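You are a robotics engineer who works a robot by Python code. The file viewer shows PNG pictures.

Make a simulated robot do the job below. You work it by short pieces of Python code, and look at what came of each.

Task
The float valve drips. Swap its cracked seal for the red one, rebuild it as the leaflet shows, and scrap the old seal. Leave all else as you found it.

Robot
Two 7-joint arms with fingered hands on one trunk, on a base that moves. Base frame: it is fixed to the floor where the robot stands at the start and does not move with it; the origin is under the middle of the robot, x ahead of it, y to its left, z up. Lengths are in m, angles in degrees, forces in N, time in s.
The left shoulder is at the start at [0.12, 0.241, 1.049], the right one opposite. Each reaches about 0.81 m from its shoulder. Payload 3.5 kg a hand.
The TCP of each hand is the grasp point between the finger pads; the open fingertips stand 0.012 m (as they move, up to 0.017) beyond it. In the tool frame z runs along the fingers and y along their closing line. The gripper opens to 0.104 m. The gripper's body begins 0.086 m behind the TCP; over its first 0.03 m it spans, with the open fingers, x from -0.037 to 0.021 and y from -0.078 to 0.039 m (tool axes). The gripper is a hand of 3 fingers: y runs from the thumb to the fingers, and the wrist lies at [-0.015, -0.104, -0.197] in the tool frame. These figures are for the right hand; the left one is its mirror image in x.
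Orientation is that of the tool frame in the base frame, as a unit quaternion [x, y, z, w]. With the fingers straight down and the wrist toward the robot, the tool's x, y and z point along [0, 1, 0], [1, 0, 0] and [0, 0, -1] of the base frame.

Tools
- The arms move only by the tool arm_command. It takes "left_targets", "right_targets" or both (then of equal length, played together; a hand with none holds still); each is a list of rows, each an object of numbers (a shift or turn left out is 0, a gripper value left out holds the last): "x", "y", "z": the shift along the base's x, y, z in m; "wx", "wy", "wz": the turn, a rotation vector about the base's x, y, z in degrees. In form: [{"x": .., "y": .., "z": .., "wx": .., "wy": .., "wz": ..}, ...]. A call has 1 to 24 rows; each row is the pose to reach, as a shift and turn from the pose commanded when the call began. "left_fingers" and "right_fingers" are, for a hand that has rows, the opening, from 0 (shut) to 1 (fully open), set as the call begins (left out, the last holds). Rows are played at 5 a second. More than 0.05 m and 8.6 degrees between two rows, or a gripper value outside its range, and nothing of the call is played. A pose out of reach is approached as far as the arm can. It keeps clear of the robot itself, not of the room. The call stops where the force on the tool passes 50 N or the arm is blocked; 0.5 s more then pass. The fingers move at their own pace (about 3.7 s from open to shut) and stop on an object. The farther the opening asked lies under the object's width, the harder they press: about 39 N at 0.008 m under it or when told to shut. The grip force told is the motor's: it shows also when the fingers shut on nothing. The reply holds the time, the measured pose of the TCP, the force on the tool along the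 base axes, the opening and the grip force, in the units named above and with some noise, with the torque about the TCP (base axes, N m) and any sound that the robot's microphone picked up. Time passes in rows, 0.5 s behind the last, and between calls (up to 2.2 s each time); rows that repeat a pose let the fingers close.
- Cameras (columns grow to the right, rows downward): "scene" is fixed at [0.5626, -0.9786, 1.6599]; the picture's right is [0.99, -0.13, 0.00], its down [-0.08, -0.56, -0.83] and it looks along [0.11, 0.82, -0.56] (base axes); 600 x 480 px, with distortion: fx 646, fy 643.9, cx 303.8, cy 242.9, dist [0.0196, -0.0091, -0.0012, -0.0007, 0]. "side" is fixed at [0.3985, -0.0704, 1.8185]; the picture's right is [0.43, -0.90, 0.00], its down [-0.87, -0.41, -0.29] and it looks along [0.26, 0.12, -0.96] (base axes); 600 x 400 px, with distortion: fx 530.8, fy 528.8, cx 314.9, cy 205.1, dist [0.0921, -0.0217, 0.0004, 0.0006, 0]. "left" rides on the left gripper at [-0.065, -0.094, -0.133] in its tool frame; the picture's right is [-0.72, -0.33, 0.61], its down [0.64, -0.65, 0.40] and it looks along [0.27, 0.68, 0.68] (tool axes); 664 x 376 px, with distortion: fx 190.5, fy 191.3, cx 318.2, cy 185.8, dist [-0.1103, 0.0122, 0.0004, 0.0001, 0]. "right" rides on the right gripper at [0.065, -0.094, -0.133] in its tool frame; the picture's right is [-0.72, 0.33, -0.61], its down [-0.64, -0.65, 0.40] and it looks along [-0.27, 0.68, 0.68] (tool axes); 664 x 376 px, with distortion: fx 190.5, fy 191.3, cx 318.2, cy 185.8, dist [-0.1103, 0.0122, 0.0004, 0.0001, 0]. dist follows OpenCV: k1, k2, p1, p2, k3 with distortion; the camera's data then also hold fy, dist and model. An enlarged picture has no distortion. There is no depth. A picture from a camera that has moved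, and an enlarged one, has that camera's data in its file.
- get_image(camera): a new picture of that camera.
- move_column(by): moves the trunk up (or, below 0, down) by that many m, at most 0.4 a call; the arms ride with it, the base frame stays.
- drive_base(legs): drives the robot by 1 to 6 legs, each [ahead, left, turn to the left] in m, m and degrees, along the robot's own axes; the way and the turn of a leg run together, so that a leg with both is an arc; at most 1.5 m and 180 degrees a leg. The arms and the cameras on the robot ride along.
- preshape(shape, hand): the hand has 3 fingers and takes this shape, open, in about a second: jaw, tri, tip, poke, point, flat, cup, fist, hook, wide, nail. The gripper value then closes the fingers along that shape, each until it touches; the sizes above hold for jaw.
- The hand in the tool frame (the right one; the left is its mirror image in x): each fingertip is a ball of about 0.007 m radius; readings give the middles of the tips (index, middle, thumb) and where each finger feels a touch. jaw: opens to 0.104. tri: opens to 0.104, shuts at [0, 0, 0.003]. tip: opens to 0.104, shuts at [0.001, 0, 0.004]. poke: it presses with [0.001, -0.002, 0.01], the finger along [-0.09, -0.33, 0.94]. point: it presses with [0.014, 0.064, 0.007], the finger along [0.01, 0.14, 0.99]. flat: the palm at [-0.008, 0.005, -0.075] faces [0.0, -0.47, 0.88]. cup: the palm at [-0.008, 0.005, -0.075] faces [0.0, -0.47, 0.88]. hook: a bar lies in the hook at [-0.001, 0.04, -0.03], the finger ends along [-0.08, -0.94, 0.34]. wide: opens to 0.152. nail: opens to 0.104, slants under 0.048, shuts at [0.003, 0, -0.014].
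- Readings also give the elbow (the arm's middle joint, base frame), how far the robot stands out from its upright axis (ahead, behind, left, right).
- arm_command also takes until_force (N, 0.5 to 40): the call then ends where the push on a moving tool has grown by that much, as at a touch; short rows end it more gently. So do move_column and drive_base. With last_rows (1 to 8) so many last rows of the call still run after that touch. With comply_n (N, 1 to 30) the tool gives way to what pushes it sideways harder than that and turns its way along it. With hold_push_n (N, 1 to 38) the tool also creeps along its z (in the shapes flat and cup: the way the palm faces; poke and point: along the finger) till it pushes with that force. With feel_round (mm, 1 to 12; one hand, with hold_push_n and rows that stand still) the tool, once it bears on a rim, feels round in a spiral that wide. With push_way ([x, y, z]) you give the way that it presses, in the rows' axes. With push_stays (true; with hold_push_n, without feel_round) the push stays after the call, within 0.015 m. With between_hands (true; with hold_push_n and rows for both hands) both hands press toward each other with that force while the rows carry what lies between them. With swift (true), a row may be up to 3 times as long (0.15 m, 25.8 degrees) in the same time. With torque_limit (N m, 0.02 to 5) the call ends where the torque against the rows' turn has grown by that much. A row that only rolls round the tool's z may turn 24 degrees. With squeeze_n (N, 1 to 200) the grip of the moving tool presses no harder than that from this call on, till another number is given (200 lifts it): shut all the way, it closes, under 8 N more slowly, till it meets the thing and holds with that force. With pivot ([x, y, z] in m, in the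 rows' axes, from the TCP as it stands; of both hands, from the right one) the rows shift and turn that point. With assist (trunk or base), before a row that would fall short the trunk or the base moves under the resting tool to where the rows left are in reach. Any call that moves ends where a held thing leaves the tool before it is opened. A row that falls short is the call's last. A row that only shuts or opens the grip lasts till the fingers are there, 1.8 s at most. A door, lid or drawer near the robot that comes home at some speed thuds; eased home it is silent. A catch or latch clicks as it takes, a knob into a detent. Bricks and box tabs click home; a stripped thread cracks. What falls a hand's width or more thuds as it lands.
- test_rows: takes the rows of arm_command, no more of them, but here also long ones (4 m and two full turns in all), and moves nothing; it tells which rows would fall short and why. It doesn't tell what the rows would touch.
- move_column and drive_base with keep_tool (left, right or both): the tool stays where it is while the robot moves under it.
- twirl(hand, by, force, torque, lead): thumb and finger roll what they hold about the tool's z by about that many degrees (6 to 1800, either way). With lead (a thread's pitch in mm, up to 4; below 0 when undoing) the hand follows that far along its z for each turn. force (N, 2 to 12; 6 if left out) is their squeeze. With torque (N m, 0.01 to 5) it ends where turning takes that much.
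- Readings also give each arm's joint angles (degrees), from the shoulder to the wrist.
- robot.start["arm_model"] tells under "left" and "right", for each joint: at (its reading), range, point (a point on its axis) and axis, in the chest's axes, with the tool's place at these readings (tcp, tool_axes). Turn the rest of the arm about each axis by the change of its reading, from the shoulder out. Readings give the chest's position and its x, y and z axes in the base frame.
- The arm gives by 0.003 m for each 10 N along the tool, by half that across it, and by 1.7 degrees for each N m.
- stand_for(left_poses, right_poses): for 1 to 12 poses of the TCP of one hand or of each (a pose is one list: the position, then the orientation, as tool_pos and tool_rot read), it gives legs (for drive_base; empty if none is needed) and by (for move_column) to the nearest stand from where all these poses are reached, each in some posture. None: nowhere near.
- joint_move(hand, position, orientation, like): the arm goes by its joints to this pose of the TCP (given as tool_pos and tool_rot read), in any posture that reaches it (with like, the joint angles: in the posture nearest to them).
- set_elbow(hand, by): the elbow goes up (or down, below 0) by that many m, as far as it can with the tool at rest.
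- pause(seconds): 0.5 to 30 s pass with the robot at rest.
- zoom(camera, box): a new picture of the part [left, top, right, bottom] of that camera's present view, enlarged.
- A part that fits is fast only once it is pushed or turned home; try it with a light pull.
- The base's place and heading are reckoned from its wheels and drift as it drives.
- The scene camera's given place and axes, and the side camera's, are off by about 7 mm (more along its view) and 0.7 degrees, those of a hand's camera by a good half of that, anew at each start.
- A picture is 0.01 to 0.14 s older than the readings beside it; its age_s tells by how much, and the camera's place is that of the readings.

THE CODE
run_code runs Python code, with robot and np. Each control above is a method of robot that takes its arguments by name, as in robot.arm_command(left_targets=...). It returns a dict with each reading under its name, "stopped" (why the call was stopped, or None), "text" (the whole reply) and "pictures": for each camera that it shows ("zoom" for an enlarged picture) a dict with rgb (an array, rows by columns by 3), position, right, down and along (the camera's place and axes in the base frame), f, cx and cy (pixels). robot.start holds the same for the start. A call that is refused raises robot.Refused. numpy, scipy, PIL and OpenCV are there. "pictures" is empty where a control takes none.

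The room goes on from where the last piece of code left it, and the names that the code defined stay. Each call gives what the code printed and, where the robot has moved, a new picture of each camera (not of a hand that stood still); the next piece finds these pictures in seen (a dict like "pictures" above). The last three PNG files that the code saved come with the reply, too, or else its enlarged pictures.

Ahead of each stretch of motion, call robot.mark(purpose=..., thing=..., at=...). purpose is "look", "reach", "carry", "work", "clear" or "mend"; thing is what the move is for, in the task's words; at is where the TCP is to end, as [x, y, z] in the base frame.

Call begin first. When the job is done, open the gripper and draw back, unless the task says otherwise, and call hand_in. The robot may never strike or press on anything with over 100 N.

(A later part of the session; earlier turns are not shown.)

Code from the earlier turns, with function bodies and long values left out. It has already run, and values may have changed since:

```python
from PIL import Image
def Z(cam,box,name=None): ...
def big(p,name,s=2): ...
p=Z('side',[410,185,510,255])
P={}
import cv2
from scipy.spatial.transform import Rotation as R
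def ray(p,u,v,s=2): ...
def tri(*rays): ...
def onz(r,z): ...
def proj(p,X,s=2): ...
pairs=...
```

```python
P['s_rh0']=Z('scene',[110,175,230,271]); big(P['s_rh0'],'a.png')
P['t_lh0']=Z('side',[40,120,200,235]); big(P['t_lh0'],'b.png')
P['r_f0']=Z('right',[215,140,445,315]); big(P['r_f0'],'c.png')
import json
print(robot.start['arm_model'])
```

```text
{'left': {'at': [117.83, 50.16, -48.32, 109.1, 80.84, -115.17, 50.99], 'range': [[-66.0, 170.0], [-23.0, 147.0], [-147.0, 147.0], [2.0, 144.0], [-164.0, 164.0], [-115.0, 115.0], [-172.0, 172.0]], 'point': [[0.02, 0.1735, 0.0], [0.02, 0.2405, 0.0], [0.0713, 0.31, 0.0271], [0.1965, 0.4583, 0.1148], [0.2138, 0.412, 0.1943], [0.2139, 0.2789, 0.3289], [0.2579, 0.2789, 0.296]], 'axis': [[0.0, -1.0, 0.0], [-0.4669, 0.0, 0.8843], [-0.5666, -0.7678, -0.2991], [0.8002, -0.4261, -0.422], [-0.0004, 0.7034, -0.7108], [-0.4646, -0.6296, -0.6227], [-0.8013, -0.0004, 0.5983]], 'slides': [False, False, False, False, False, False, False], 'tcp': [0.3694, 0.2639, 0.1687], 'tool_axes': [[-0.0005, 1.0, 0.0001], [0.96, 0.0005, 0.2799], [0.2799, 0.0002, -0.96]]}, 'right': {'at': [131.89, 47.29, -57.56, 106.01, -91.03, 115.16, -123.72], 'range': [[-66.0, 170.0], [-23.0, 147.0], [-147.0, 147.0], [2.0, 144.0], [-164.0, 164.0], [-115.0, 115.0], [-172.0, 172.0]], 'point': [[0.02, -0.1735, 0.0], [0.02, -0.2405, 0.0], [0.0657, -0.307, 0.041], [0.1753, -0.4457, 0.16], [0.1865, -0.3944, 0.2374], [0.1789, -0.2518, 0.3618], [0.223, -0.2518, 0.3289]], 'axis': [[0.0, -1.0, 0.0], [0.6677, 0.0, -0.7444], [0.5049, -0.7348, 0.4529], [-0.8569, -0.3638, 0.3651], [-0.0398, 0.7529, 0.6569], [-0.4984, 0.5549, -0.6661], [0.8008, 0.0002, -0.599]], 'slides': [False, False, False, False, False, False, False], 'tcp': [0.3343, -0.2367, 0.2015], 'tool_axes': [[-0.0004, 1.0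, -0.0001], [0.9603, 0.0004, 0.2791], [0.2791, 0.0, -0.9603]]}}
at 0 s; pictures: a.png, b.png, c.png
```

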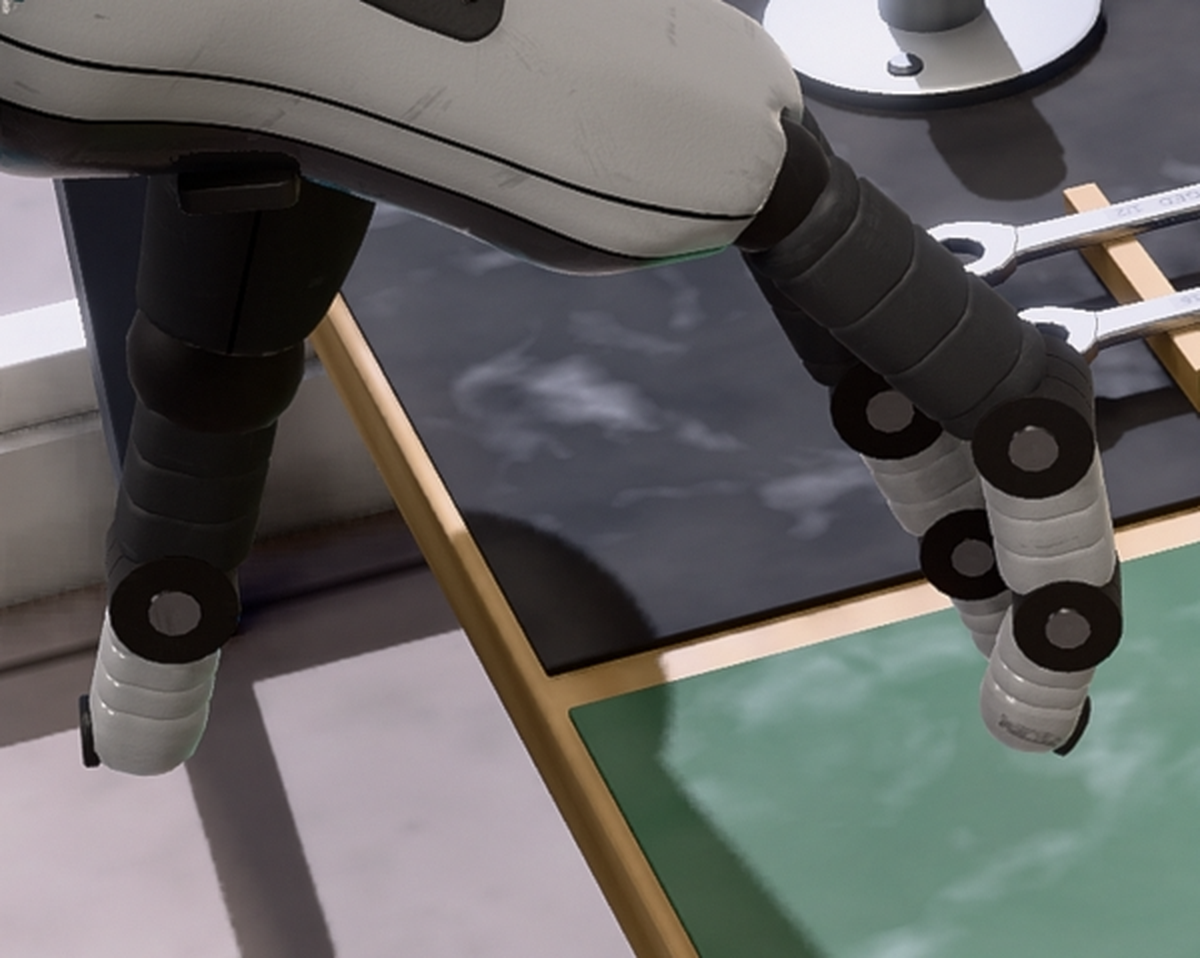

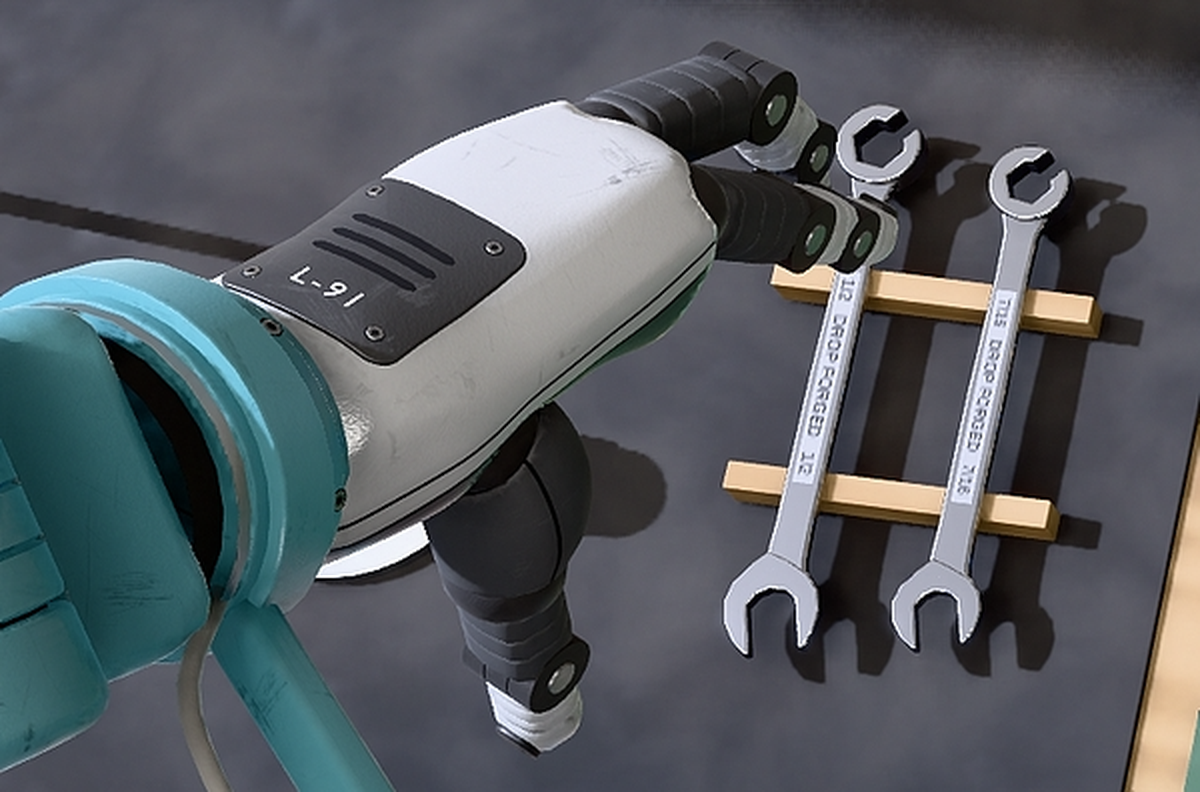

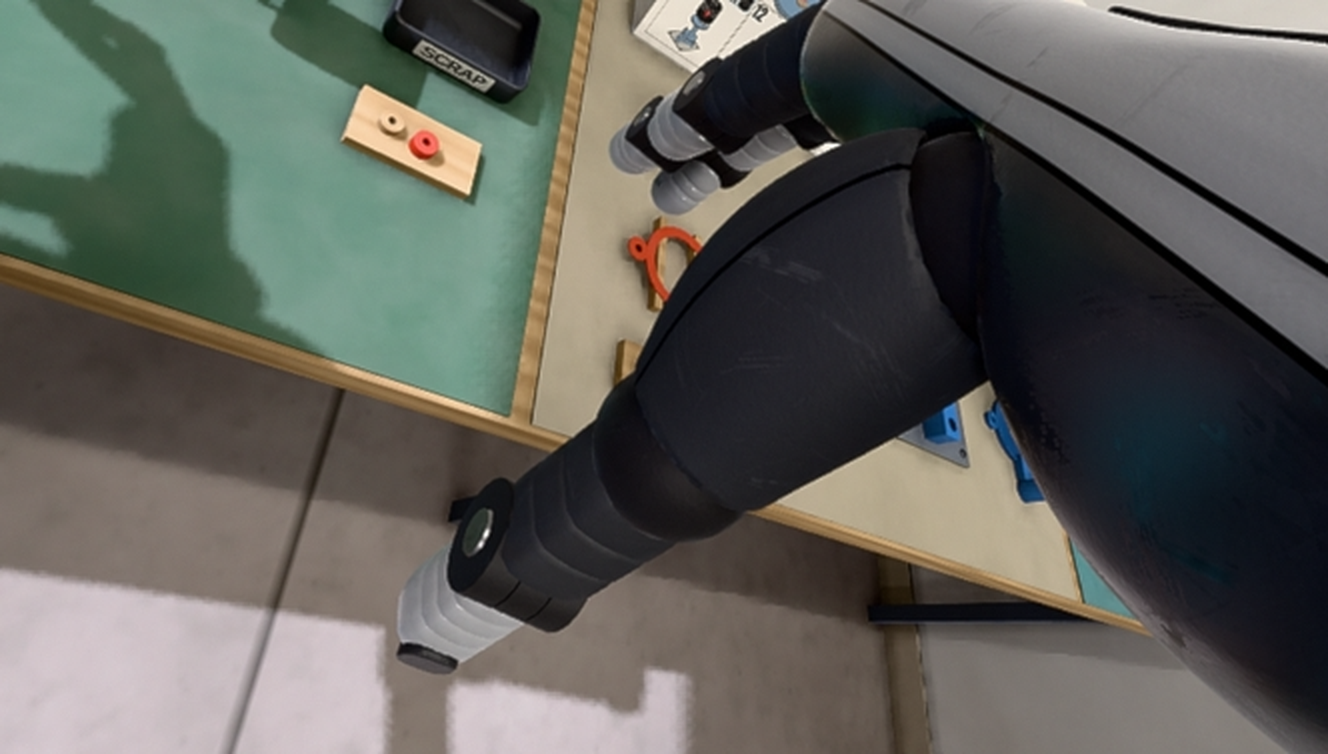

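```python
from PIL import ImageDraw
S=robot.start
def tips(S,h):
    return np.array(S[h+'_tool_pos'])+R.from_quat(S[h+'_tool_rot']).apply(np.array(S[h+'_fingertips']))
def over(p,name,balls=(),pts=(),lines=(),s=2,crop=None):
    im=Image.fromarray(p['rgb']); im=im.resize((im.width*s,im.height*s),Image.LANCZOS); d=ImageDraw.Draw(im)
    for X,r in balls:
        X=np.array(X); v=X-p['position']; v/=np.linalg.norm(v); a=np.cross(v,[0.3,0.1,1]); a/=np.linalg.norm(a); b=np.cross(v,a)
        d.line([tuple(proj(p,X+r*(np.cos(t)*a+np.sin(t)*b),s)) for t in np.linspace(0,2*np.pi,40)],fill=(255,0,255),width=1)
    for X in pts:
        u,v=proj(p,X,s); d.line([u-6,v,u+6,v],fill=(0,255,255)); d.line([u,v-6,u,v+6],fill=(0,255,255))
    for L in lines:
        d.line([tuple(proj(p,X,s)) for X in L],fill=(255,255,0),width=1)
    if crop: im=im.crop(crop)
    im.save(name)
P['l_f0']=Z('left',[265,140,400,305])
over(P['s_rh0'],'a.png',balls=[(t,.007) for t in tips(S,'right')])
over(P['r_f0'],'b.png',balls=[(t,.007) for t in tips(S,'right')])
over(P['l_f0'],'c.png',balls=[(t,.007) for t in tips(S,'left')])
for k,h in (('s_rh0','right'),('r_f0','right'),('l_f0','left'),('t_lh0','left')):
    print(k,[proj(P[k],t) for t in tips(S,h)])
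```

```text
s_rh0 [array([1012.1685,  726.0662]), array([1025.647 ,  798.6706]), array([156.0854, 807.2615])]
r_f0 [array([636.9901, 167.3207]), array([678.4136, 202.9159]), array([472.8693, 599.395 ])]
l_f0 [array([561.6412, 174.0798]), array([515.9315, 214.532 ]), array([739.6986, 647.7554])]
t_lh0 [array([827.7062, 240.549 ]), array([760.5897, 202.8965]), array([501.3107, 716.1214])]
at 0 s; pictures: a.png, b.png, c.png
```

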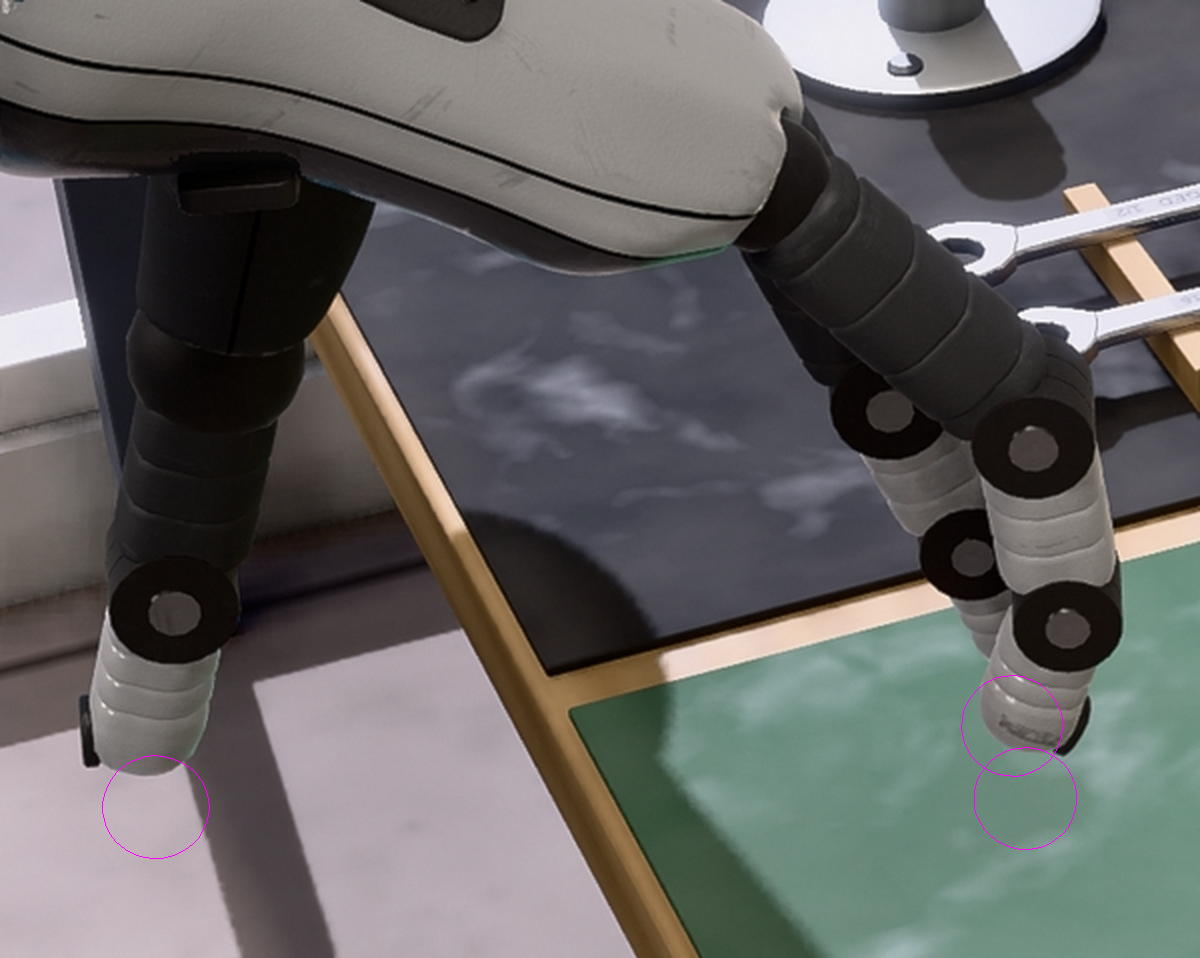

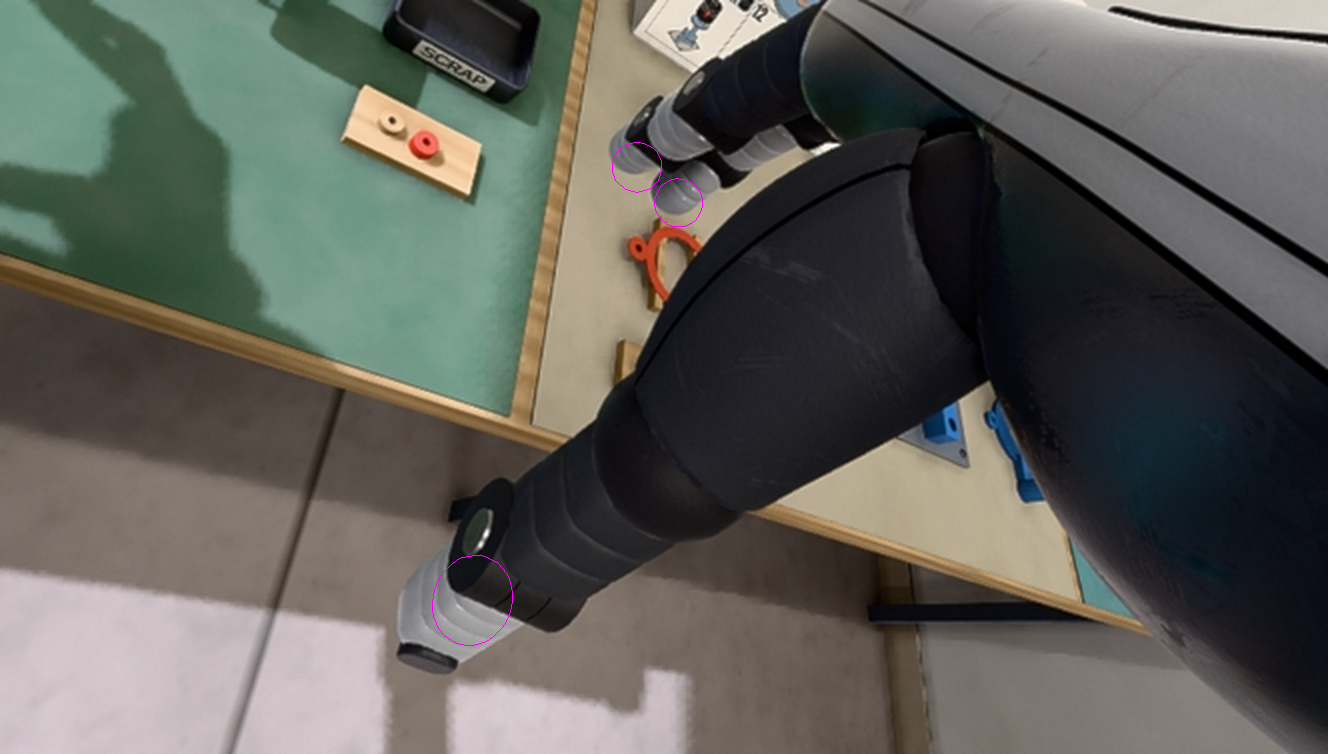

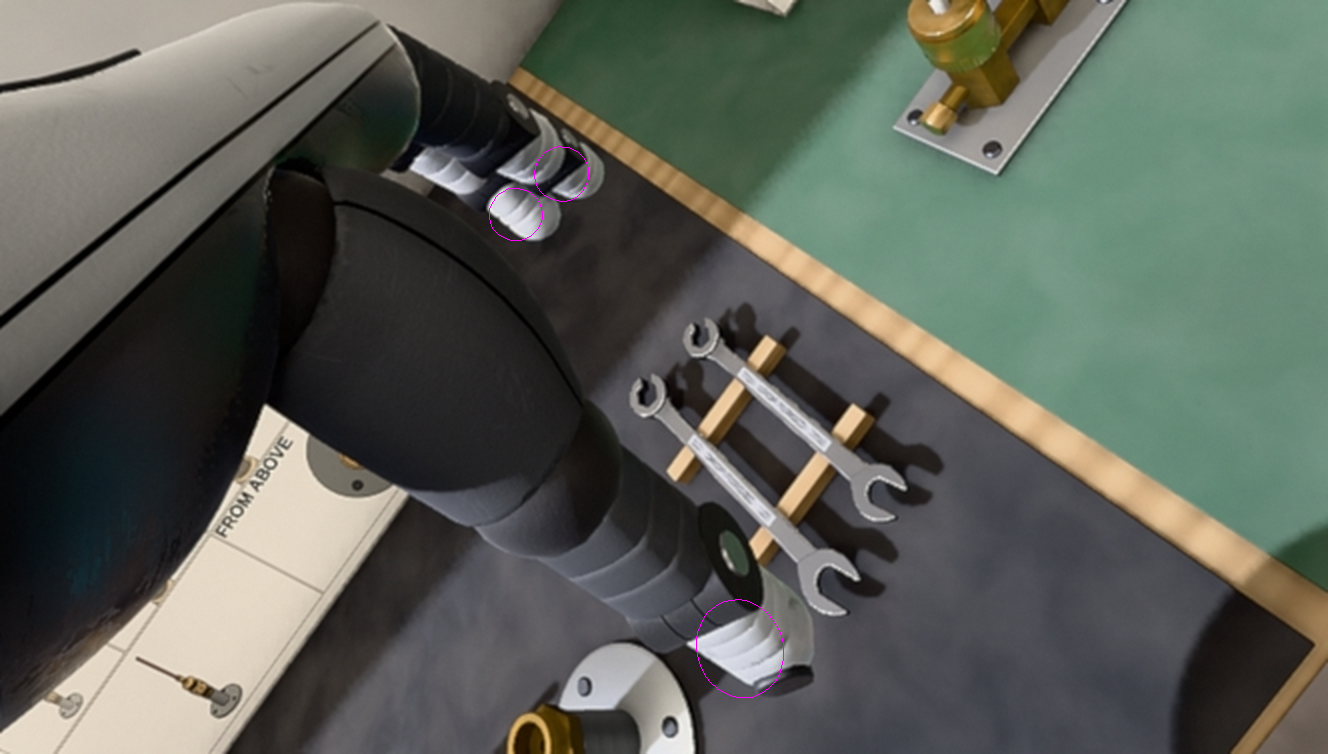

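```python
OBS={} # name -> list of (pic,u,v,sigma_px)
def add(name,*obs):
    for o in obs: OBS.setdefault(name,[]).append(tuple(o) if len(o)==4 else (*o,1.5))
for k,v in pairs.items(): add(k,*v)
OBS['blkFL']=[('s_valve',452,249,2),('t_valve',682,285,2)]
OBS['blkFR']=[('s_valve',484,287,2),('t_valve',772,294,2)]
add('screwFL',('r_valve',272,404),('l_valve',562,632))
add('screwFR',('r_valve',632,593),('l_valve',750,376))
add('plateFL',('r_valve',211,403),('l_valve',571,673))
add('plateFR',('r_valve',652,630),('l_valve',802,360))
add('plateBR',('r_valve',748,530))
add('plateBL',('l_valve',399,597),('t_valve',234,231))
add('screwBR',('r_valve',706,519),('t_valve',846,350))
add('tipF',('r_valve',386,169),('l_valve',457,385))
add('tipB',('r_valve',409,155),('l_valve',426,375))
add('postFRbot',('r_valve',640,562),('l_valve',693,383))
add('brdBL',('r_board',474,348));add('brdBR',('r_board',806,519));add('brdFR',('r_board',772,662));add('brdFL',('r_board',419,495))
add('seal',('r_board',649,512));add('rest',('r_board',551,451))
# contact sheets around predicted 3D points
def cam_now(cam):
    return robot.get_image(camera=cam)['pictures'][cam]
FULL={c:cam_now(c) for c in ('scene','side','left','right')}
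print({a:v for a,v in FULL['scene'].items() if a!='rgb'})
def zoom_at(cam,X,key,half=None,full=None):
    f=full or cam_now(cam); u,v=proj(f,X,1); H,W=f['rgb'].shape[:2]
    hw=half or W/12; hh=hw*H/W
    if not(0<=u<W and 0<=v<H): return None
    u=min(max(u,hw),W-hw); v=min(max(v,hh),H-hh)
    P[key]=Z(cam,[int(round(u-hw)),int(round(v-hh)),int(round(u+hw)),int(round(v+hh))]); P[key]['cam']=cam
    return P[key]
for k in P: P[k]['cam']={'s':'scene','t':'side','l':'left','r':'right'}[k[0]]
G={'matFL':tri(ray(FULL['scene'],167,246,1),ray(FULL['side'],198,287,1))[0],
'matFR':tri(ray(FULL['scene'],274,442,1),ray(FULL['right'],293,243,1))[0],
'leafL':tri(ray(FULL['scene'],345,230,1),ray(FULL['side'],292,112,1))[0],
'leafR':tri(ray(FULL['scene'],469,348,1),ray(FULL['side'],508,131,1))[0]}
print(G)
sheet=Image.new('RGB',(4*320,4*320)); OFF={}
for i,(n,X) in enumerate(G.items()):
    for j,c in enumerate(FULL):
        key=c+'_'+n; p=zoom_at(c,X,key,full=FULL[c])
        if p is None: continue
        u,v=proj(p,X).astype(int); im=Image.fromarray(p['rgb']); im=im.resize((im.width*2,im.height*2),Image.LANCZOS)
        sheet.paste(im.crop((u-160,v-160,u+160,v+160)),(j*320,i*320)); OFF[(i,j)]=(key,u-160-j*320,v-160-i*320)
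sheet.save('a.png')
```

```text
{'position': array([ 0.5626, -0.9786,  1.6599]), 'right': array([ 0.991, -0.134,  0.   ]), 'down': array([-0.0751, -0.5557, -0.828 ]), 'along': array([ 0.1109,  0.8205, -0.5608]), 'f': 646.0, 'cx': 303.8, 'cy': 242.9, 'fy': 643.9, 'dist': array([ 0.0196, -0.0091, -0.0012, -0.0007,  0.    ]), 'model': 'radial', 'age_s': 0.049}
{'matFL': array([0.4288, 0.1673, 0.895 ]), 'matFR': array([ 0.5994, -0.3453,  0.867 ]), 'leafL': array([0.8027, 0.1678, 0.8995]), 'leafR': array([ 0.9433, -0.2159,  0.8934])}
at 0 s; pictures: a.png
```

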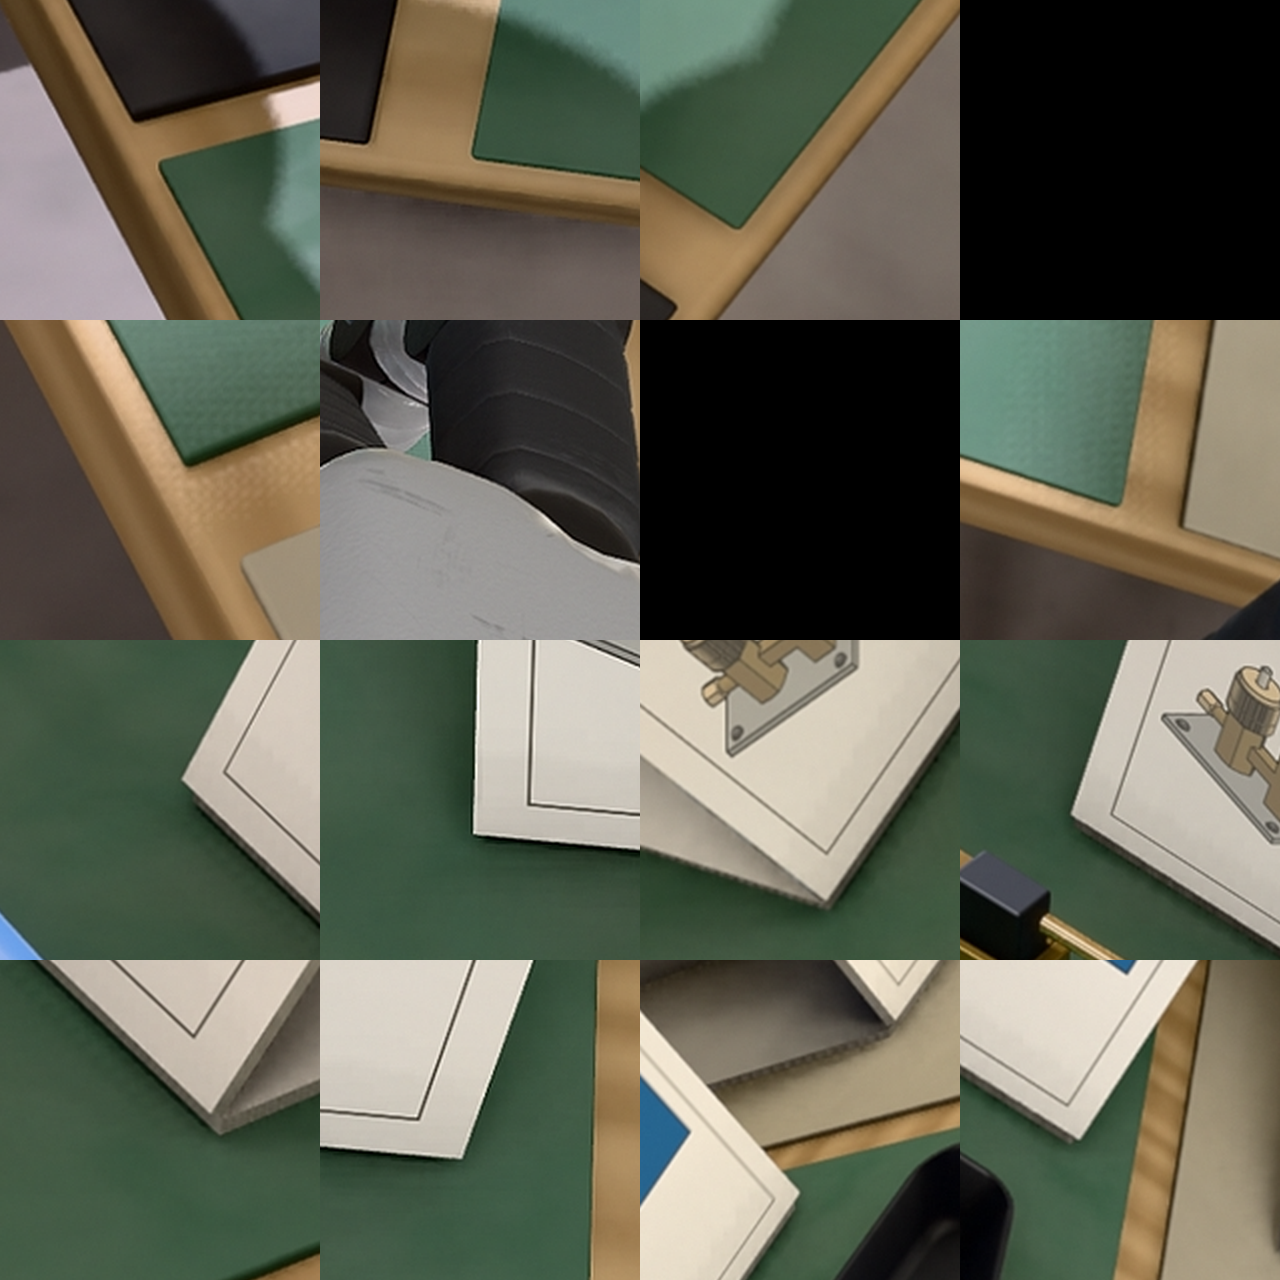

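```python
def addsheet(name,*uv,sig=1.5):
    for u,v in uv:
        key,du,dv=OFF[(int(v//320),int(u//320))]; add(name,(key,u+du,v+dv,sig))
addsheet('matFL',(159,162),(472,156),(738,229),sig=2)
addsheet('matFR',(187,462),(1121,505),sig=2.5)
addsheet('leafLi',(224,772),(528,803),(826,853),(1113,814),sig=1)
addsheet('leafRi',(194,1036),(418,1118),(774,1200),(1069,1106),sig=1)
addsheet('leafL',(181,779),(473,833),(828,902),(1071,814))
addsheet('leafR',(213,1112),(462,1158),(800,1193),(1081,1139))
KNOWN=[] # (pic,u,v,sig,X)
tr=tips(S,'right'); tl=tips(S,'left')
KNOWN+=[('s_rh0',1032,701,4,tr[1]),('s_rh0',150,720,6,tr[2]),('r_f0',634,150,2,tr[0]),('r_f0',676,190,2,tr[1]),('r_f0',447,607,8,tr[2]),
        ('l_f0',578,173,2,tl[0]),('l_f0',534,214,2,tl[1]),('l_f0',767,636,8,tl[2]),('t_lh0',540,712,6,tl[2])]
SAMEZ=[('matFL','matFR'),('leafL','leafR'),('leafLi','leafRi'),('plateFL','plateFR'),('plateFL','plateBL'),('screwFL','screwFR'),('screwFL','screwBR'),('brdBL','brdBR'),('brdBL','brdFR'),('brdBL','brdFL')]
from scipy.optimize import least_squares
CAMS=['scene','side','left','right']; COR={c:np.zeros(6) for c in CAMS}
def cor(p,c=None):
    c=COR[p['cam']] if c is None else c
    M=np.array([p['right'],p['down'],p['along']]).T
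    U,_,Vt=np.linalg.svd(M); M=U@Vt
    q=dict(p); q['position']=np.array(p['position'])+M@c[:3]; M2=M@R.from_rotvec(c[3:]).as_matrix()
    q['right'],q['down'],q['along']=M2.T; return q
def C(k): return cor(P[k])
PTS={}
def BA(verbose=True):
    names=[n for n in OBS if len(OBS[n])>=2]
    x0=np.concatenate([COR[c] for c in CAMS]+[tri(*[ray(C(a),u,v) for a,u,v,s in OBS[n]])[0] for n in names])
    keys={o[0] for n in names for o in OBS[n]}|{k[0] for k in KNOWN}
    def res(x,lab=False):
        cc={c:x[6*i:6*i+6] for i,c in enumerate(CAMS)}; X={n:x[24+3*i:27+3*i] for i,n in enumerate(names)}
        Q={k:cor(P[k],cc[P[k]['cam']]) for k in keys}; r=[];L=[]
        for n in names:
            for a,u,v,s in OBS[n]:
                dist=np.linalg.norm(X[n]-Q[a]['position']); se=np.hypot(s,(0.00015*2*Q[a]['f']/dist if P[a]['cam'] in('left','right') else 0))
                r.append((proj(Q[a],X[n])-[u,v])/se);L.append((n,a,se))
        for a,u,v,s,Xk in KNOWN: r.append((proj(Q[a],Xk)-[u,v])/s);L.append(('tip',a,s))
        if lab: return [(l[:2],np.round(q*l[2],1)) for l,q in zip(L,r) if np.abs(q).max()>2 or l[0]=='tip']
        for a,b in SAMEZ:
            if a in X and b in X: r.append([(X[a][2]-X[b][2])/0.0002])
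        for c in CAMS:
            k=1 if c in('scene','side') else .55
            r.append(cc[c]/(k*np.array([.005,.005,.008,.008,.008,.008])))
        return np.concatenate(r)
    sol=least_squares(res,x0,loss='soft_l1',f_scale=2,x_scale=0.001); x=sol.x
    sd=np.sqrt(np.diag(np.linalg.pinv(sol.jac.T@sol.jac)))
    for i,c in enumerate(CAMS): COR[c]=x[6*i:6*i+6]; print(c,COR[c][:3]*1000,np.degrees(COR[c][3:]))
    for i,n in enumerate(names):
        PTS[n]=x[24+3*i:27+3*i]
        if verbose: print(n,PTS[n],np.round(sd[24+3*i:27+3*i]*1000,1))
    print('cost',sol.cost); 
    for q in res(x,True): print(q)
BA()
```

```text
scene [-3.0202  1.9994 10.0036] [-0.8531  0.0789  0.7155]
side [-6.8574  4.3821 -5.8361] [0.1477 0.097  0.1587]
left [-4.4128  0.6755 -3.8812] [0.1116 0.0121 0.3422]
right [1.5951 3.3651 9.1678] [-0.2028 -0.0518 -0.3052]
screwFL [0.6364 0.154  0.8698] [0.9 0.5 1.1]
screwFR [0.6645 0.0662 0.8698] [0.9 0.5 1.1]
plateFL [0.6254 0.1603 0.867 ] [0.9 0.5 1.1]
plateFR [0.6594 0.0544 0.867 ] [0.8 0.5 1.1]
tipF [0.6609 0.1375 0.9571] [0.8 0.4 1. ]
tipB [0.6698 0.1405 0.9573] [0.8 0.5 1. ]
blkFL [0.6762 0.0919 0.9594] [1.2 0.7 1.1]
blkFR [0.6803 0.0792 0.9597] [1.3 0.7 1.1]
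blkBR [0.6904 0.0824 0.9601] [0.8 0.5 1. ]
blkBL [0.6864 0.0953 0.9594] [0.8 0.5 1. ]
postFRbot [0.6769 0.0757 0.8677] [0.9 0.5 1.1]
brdBL [ 0.718  -0.1512  0.8722] [0.9 0.6 1. ]
brdBR [ 0.7453 -0.2364  0.8723] [0.9 0.7 1. ]
brdFR [ 0.7038 -0.2499  0.8722] [0.9 0.7 1. ]
brdFL [ 0.6764 -0.1642  0.8721] [0.8 0.6 1. ]
seal [ 0.7068 -0.2046  0.882 ] [0.8 0.7 1. ]
rest [ 0.7042 -0.1792  0.8792] [0.8 0.6 1. ]
plateBL [0.6853 0.1797 0.867 ] [1.  0.6 1.1]
screwBR [0.7082 0.08   0.8698] [1.  0.5 1.1]
matFL [0.425  0.1826 0.8617] [0.8 0.6 0.9]
matFR [ 0.5965 -0.3548  0.8617] [0.9 0.9 0.9]
leafLi [0.8145 0.1712 0.8737] [1.2 0.6 1.4]
leafRi [ 0.9482 -0.2083  0.8737] [1.3 0.9 1.4]
leafL [0.808  0.1787 0.8678] [1.2 0.6 1.4]
leafR [ 0.9482 -0.218   0.8679] [1.3 1.  1.4]
cost 55.719363328559155
(('blkFL', 's_valve'), array([11.7, -1.9]))
(('blkFL', 't_valve'), array([-1.1,  7.6]))
(('blkFR', 's_valve'), array([14., -2.]))
(('blkFR', 't_valve'), array([-1.2,  8.6]))
(('tip', 's_rh0'), array([-2.4, -0.3]))
(('tip', 's_rh0'), array([-0. ,  0.3]))
(('tip', 'r_f0'), array([-0.7,  1.4]))
(('tip', 'r_f0'), array([ 0.5, -0.8]))
(('tip', 'r_f0'), array([ 5. , -1.8]))
(('tip', 'l_f0'), array([0.7, 0.7]))
(('tip', 'l_f0'), array([-0.5, -0.2]))
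(('tip', 'l_f0'), array([-2.4, -3.8]))
(('tip', 't_lh0'), array([-0.2, -5.5]))
at 0 s; pictures: none, as the robot has not moved
```

```python
def crop(key,box,k=4,gamma=1.0):
    p=P[key]; a=(255*(p['rgb']/255.)**gamma).astype(np.uint8); im=Image.fromarray(a); im=im.resize((im.width*2,im.height*2),Image.LANCZOS).crop(box)
    return im.resize((im.width*k,im.height*k),Image.BICUBIC)
sh=Image.new('RGB',(1280,1280))
sh.paste(crop('t_valve',(650,210,810,370),4,.6),(0,0)); sh.paste(crop('s_valve',(420,220,580,380),4,.6),(640,0))
sh.paste(crop('r_valve',(555,260,715,420),4,.6),(0,640)); sh.paste(crop('l_valve',(505,150,665,310),4,.6),(640,640))
sh.save('a.png')
e=(PTS['plateFR']-PTS['plateFL']); YAW=np.degrees(np.arctan2(e[0],-e[1])); print(YAW)
def Q(yaw): return (R.from_euler('z',yaw,degrees=True)*R.from_quat([2**-.5,2**-.5,0,0]))
def pose(p,yaw): return list(map(float,p))+list(map(float,Q(yaw).as_quat()))
print(robot.stand_for(left_poses=[pose([.683,.087,.955],18),pose([.683,.087,1.0],18),pose([.55,.33,1.05],18)],
  right_poses=[pose([.668,.13,.93],18),pose([.668,.13,1.0],18),pose([.706,-.2,.88],18),pose([.81,-.17,.9],18),pose([.62,0,.88],18)]))
```

```text
17.82489511254173
{'stopped': None, 'text': 'legs: [[0.15, 0.0, 0.0]]\nby: 0.0', 'legs': [[0.15, 0.0, 0.0]], 'by': 0.0, 'pictures': {}}
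at 0 s; pictures: scene, side, a.png
```

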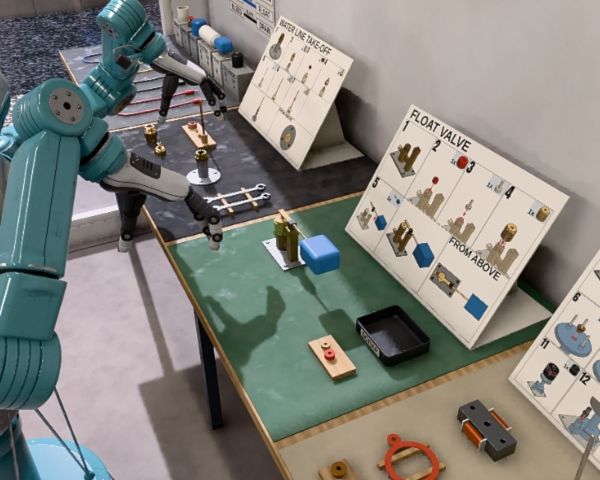

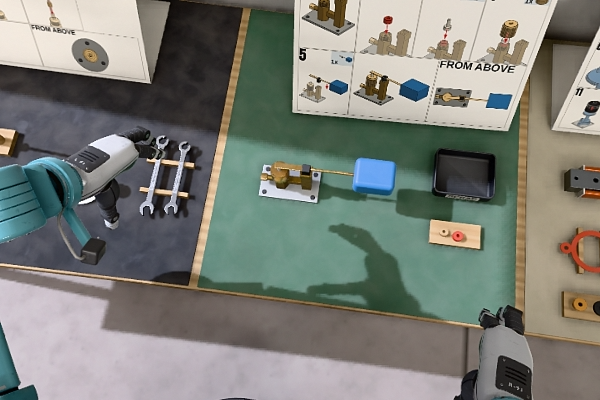

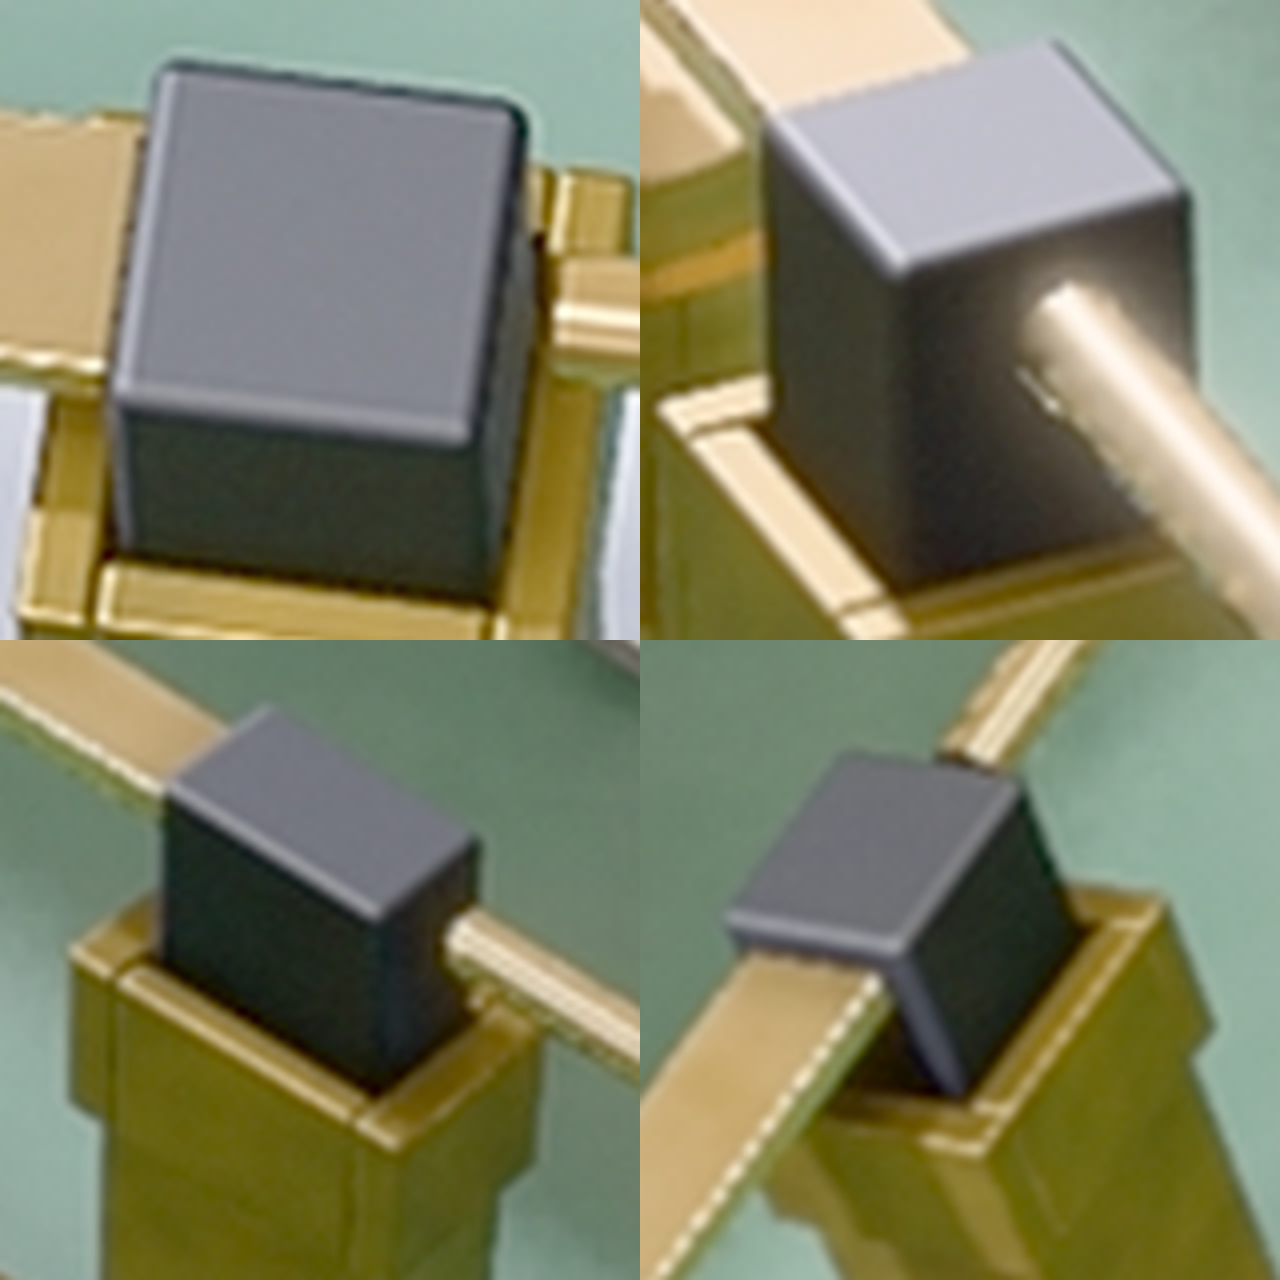

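```python
for n in ('blkFL','blkFR','blkBR','blkBL'): OBS[n]=[]
add('blkFL',('t_valve',678.4,309.1,2),('s_valve',450.9,249.1,2),('r_valve',595.9,295.9),('l_valve',570.1,227.6))
add('blkFR',('t_valve',768.1,319.6,2),('s_valve',483.9,288.1,2),('r_valve',648.9,329.9),('l_valve',600.1,183.6))
add('blkBR',('t_valve',780.4,235.4,2),('s_valve',556.6,267.1,2),('r_valve',674.6,309.6),('l_valve',555.9,177.1))
add('blkBL',('t_valve',690.1,225.1,2),('s_valve',523.4,229.1,2),('r_valve',621.1,275.4),('l_valve',525.6,219.1))
add('rimFL',('t_valve',654.6,364.6),('s_valve',423.9,320.1),('r_valve',572.6,337.6),('l_valve',589.1,277.9))
add('rimFR',('s_valve',474,383),('r_valve',652.6,386.6),('l_valve',635.9,214.1))
BA()
AM=robot.start['arm_model']
def fk(h,q):
    m=AM[h]; Rm=np.eye(3); t=np.zeros(3); pts=[]
    for i in range(7):
        a=np.array(m['axis'][i]); a/=np.linalg.norm(a); p=np.array(m['point'][i]); pts.append(Rm@p+t)
        Ri=R.from_rotvec(a*np.radians(q[i]-m['at'][i])).as_matrix(); t=Rm@(p-Ri@p)+t; Rm=Rm@Ri
    return Rm@np.array(m['tcp'])+t, Rm@np.array(m['tool_axes']).T, pts
def ik(h,p,Rw,cp,cR,q0=None):
    m=AM[h]; lo,hi=np.array(m['range']).T; pc=cR.T@(np.array(p)-cp); Rc=cR.T@Rw
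    def f(q):
        a,b,_=fk(h,q); u=(q-(lo+hi)/2)/((hi-lo)/2)
        return np.r_[(a-pc)*1000,R.from_matrix(b@Rc.T).as_rotvec()*200,0.5*u**3]
    s=least_squares(f,np.clip(m['at'] if q0 is None else q0,lo+1,hi-1),bounds=(lo,hi),max_nfev=200)
    return np.round(s.x),round(float(np.linalg.norm(s.fun[:6])),1)
cR=np.array(S['chest axes']).T; cp=np.array(S['chest position'])
for dx,dz,cr in ((.15,0,cR),(.2,0,cR),(.1,.25,np.eye(3)),(.18,.25,np.eye(3))):
    print('---',dx,dz)
    for h,p,y in (('left',[.683,.087,.955],18),('left',[.683,.087,1.02],18),('right',[.668,.13,.93],18),('right',[.668,.13,.93],50),('right',[.668,.13,1.0],18),('right',[.706,-.2,.88],10),('right',[.81,-.17,.9],10)):
        print(h,p,y,*ik(h,p,Q(y).as_matrix(),cp+[dx,0,dz],cr))
for n,(c,u,v,z) in dict(leg=('scene',216,428,0),base=('right',126,345,.25),base2=('right',85,285,.25),base3=('left',522,335,.25),leg2=('right',82,204,0)).items():
    f=dict(FULL[c]);f['cam']=c; print(n,onz(ray(cor(f),u,v,1),z))
```

```text
scene [-3.5225  2.9116 11.5452] [-0.7965  0.0862  0.6917]
side [-6.4435  2.8681 -5.9567] [0.0608 0.0648 0.1821]
left [-4.1883  0.9341 -4.1059] [ 0.1714 -0.0296  0.3712]
right [1.6718 3.2191 8.8321] [-0.2063 -0.0609 -0.2836]
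screwFL [0.6362 0.154  0.8703] [0.8 0.5 1.1]
screwFR [0.6642 0.0663 0.8703] [0.8 0.5 1.1]
plateFL [0.6252 0.1604 0.8676] [0.8 0.5 1.1]
plateFR [0.6592 0.0544 0.8675] [0.8 0.5 1.1]
tipF [0.6608 0.1375 0.9576] [0.8 0.4 0.9]
tipB [0.6696 0.1405 0.9577] [0.8 0.4 1. ]
blkFL [0.6736 0.0911 0.96  ] [0.8 0.4 0.9]
blkFR [0.6776 0.0785 0.9602] [0.8 0.4 0.9]
blkBR [0.6901 0.0824 0.9604] [0.8 0.4 1. ]
blkBL [0.6861 0.0952 0.9602] [0.8 0.4 1. ]
postFRbot [0.6767 0.0757 0.8683] [0.8 0.5 1.1]
brdBL [ 0.7177 -0.151   0.8728] [0.8 0.6 1. ]
brdBR [ 0.7449 -0.2362  0.8728] [0.9 0.7 1. ]
brdFR [ 0.7035 -0.2496  0.8728] [0.8 0.7 1. ]
brdFL [ 0.6761 -0.1641  0.8727] [0.8 0.6 1. ]
seal [ 0.7065 -0.2044  0.8826] [0.8 0.6 1. ]
rest [ 0.7039 -0.1791  0.8798] [0.8 0.6 1. ]
plateBL [0.6851 0.1797 0.8676] [0.9 0.5 1.1]
screwBR [0.708  0.08   0.8704] [0.9 0.5 1.1]
matFL [0.425  0.1827 0.8621] [0.7 0.6 0.9]
matFR [ 0.5964 -0.3544  0.8621] [0.8 0.9 0.9]
leafLi [0.814  0.171  0.8745] [1.1 0.6 1.3]
leafRi [ 0.9474 -0.2081  0.8745] [1.2 0.9 1.3]
leafL [0.8075 0.1785 0.8686] [1.1 0.6 1.4]
leafR [ 0.9474 -0.2178  0.8686] [1.2 0.9 1.4]
rimFL [0.6691 0.0934 0.945 ] [0.8 0.4 0.9]
rimFR [0.6751 0.0742 0.9447] [0.8 0.5 0.9]
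cost 26.63933714251434
(('tip', 's_rh0'), array([-1.2, -0.9]))
(('tip', 's_rh0'), array([-0.5, -0.7]))
(('tip', 'r_f0'), array([-0.9,  1.9]))
(('tip', 'r_f0'), array([ 0.2, -0.4]))
(('tip', 'r_f0'), array([ 5.2, -2.1]))
(('tip', 'l_f0'), array([0.5, 0.6]))
(('tip', 'l_f0'), array([-0.6, -0.3]))
(('tip', 'l_f0'), array([-3.1, -5. ]))
(('tip', 't_lh0'), array([ 0.5, -3. ]))
--- 0.15 0
left [0.683, 0.087, 0.955] 18 [ 134.   25. -100.  113.   78.  -91.  104.] 0.0
left [0.683, 0.087, 1.02] 18 [140.  25. -96. 107.  85. -94.  97.] 0.0
right [0.668, 0.13, 0.93] 18 [ 126.   -3.  -95.   90. -107.   75. -100.] 0.0
right [0.668, 0.13, 0.93] 50 [ 120.    4.  -91.   90. -100.   61. -138.] 0.0
right [0.668, 0.13, 1.0] 18 [ 133.   -4.  -91.   84.  -99.   78. -107.] 0.0
right [0.706, -0.2, 0.88] 10 [ 111.   56.  -90.  121. -117.   72. -120.] 0.0
right [0.81, -0.17, 0.9] 10 [ 115.   39.  -94.   92. -110.   65. -131.] 0.0
--- 0.2 0
left [0.683, 0.087, 0.955] 18 [ 138.   26. -100.  123.   82.  -93.  113.] 0.0
left [0.683, 0.087, 1.02] 18 [144.  26. -95. 117.  90. -96. 105.] 0.0
right [0.668, 0.13, 0.93] 18 [ 129.   -4.  -95.   99. -106.   78.  -90.] 0.0
right [0.668, 0.13, 0.93] 50 [ 122.    5.  -91.  101. -103.   63. -127.] 0.0
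right [0.668, 0.13, 1.0] 18 [136.  -3. -89.  94. -97.  81. -97.] 0.0
right [0.706, -0.2, 0.88] 10 [ 110.   60.  -88.  132. -118.   76. -114.] 0.0
right [0.81, -0.17, 0.9] 10 [ 115.   45.  -92.  106. -113.   70. -124.] 0.0
--- 0.1 0.25
left [0.683, 0.087, 0.955] 18 [ 69.  23. -92.  98.  32. -87.  98.] 0.0
left [0.683, 0.087, 1.02] 18 [ 84.  24. -99. 103.  45. -87. 103.] 0.0
right [0.668, 0.13, 0.93] 18 [  75.   -8. -106.   69. -138.   59. -101.] 0.0
right [0.668, 0.13, 0.93] 50 [  77.   -2. -107.   68. -120.   37. -142.] 0.0
right [0.668, 0.13, 1.0] 18 [  84.   -6. -104.   77. -130.   64. -101.] 0.0
right [0.706, -0.2, 0.88] 10 [  62.   42.  -94.   91. -148.   46. -116.] 0.0
right [0.81, -0.17, 0.9] 10 [  74.   23. -105.   59. -122.   35. -131.] 0.0
--- 0.18 0.25
left [0.683, 0.087, 0.955] 18 [  72.   25. -101.  115.   32.  -95.  113.] 0.0
left [0.683, 0.087, 1.02] 18 [  90.   24. -108.  121.   48.  -93.  119.] 0.0
right [0.668, 0.13, 0.93] 18 [  75.   -6. -110.   87. -144.   70.  -86.] 0.0
right [0.668, 0.13, 0.93] 50 [  74.    2. -106.   88. -138.   49. -123.] 0.0
right [0.668, 0.13, 1.0] 18 [  86.   -6. -107.   94. -134.   73.  -85.] 0.0
right [0.706, -0.2, 0.88] 10 [  49.   51.  -84.  110. -159.   56. -112.] 0.0
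right [0.81, -0.17, 0.9] 10 [  69.   36.  -99.   87. -143.   47. -115.] 0.0
leg [ 0.461  0.4   -0.   ]
base [ 0.1538 -0.1956  0.25  ]
base2 [0.2438 0.0516 0.25  ]
base3 [0.1945 0.1667 0.25  ]
leg2 [0.4617 0.4012 0.    ]
at 0 s; pictures: none, as the robot has not moved
```

```python
ST=dict(robot.start); 
def upd(r,show=True):
    for k,v in r.items():
        if k!='pictures': ST[k]=v
    if show: print(r['text'])
    return r
for k in P: P[k]['pre']=True
robot.mark(purpose='reach',thing='float valve',at=[0.60,0.36,1.114])
r=upd(robot.drive_base(legs=[[0.15,-0.01,10]]))
```

```text
time_s: 1.8
left_tool_pos: [0.5945, 0.3523, 1.1133]
left_tool_rot: [0.64, 0.769, 0.0, 0.0]
left_ft_force: [-0.6, 0.6, 1.1]
left_ft_torque: [-0.03, -0.04, 0.02]
left_opening: 0.1035
left_finger_force: 0.1
left_shape: jaw
left_fingertips: [[-0.006, 0.0576, 0.0028], [0.0114, 0.0591, 0.0038], [0.0002, -0.0589, 0.0013]]
left_joint angles: [117.8, 50.2, -48.3, 109.1, 80.8, -115.2, 51.0]
left_elbow: [0.3783, 0.5137, 1.1107]
right_tool_pos: [0.6587, -0.1443, 1.1545]
right_tool_rot: [0.64, 0.768, -0.001, -0.001]
right_ft_force: [0.7, -0.3, 0.4]
right_ft_torque: [0.02, -0.01, 0.03]
right_opening: 0.1037
right_finger_force: 0.1
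right_shape: jaw
right_fingertips: [[0.0059, 0.0572, 0.0032], [-0.0111, 0.0587, 0.0038], [-0.0006, -0.0588, 0.0015]]
right_joint angles: [131.9, 47.3, -57.6, 106.0, -91.0, 115.2, -123.7]
right_elbow: [0.535, -0.3769, 1.1614]
trunk travel left (down, up): [-0.149, 0.605]
robot x, y, heading: [0.1442, 0.0051, 10.5]
stands out: [0.578, 0.24, 0.535, 0.521]
chest position: [0.2472, 0.021, 1.056]
chest axes: [[0.9447, 0.1726, -0.279], [-0.1798, 0.9837, 0.0], [0.2744, 0.0501, 0.9603]]
at 2 s; pictures: scene, right, left, side
```

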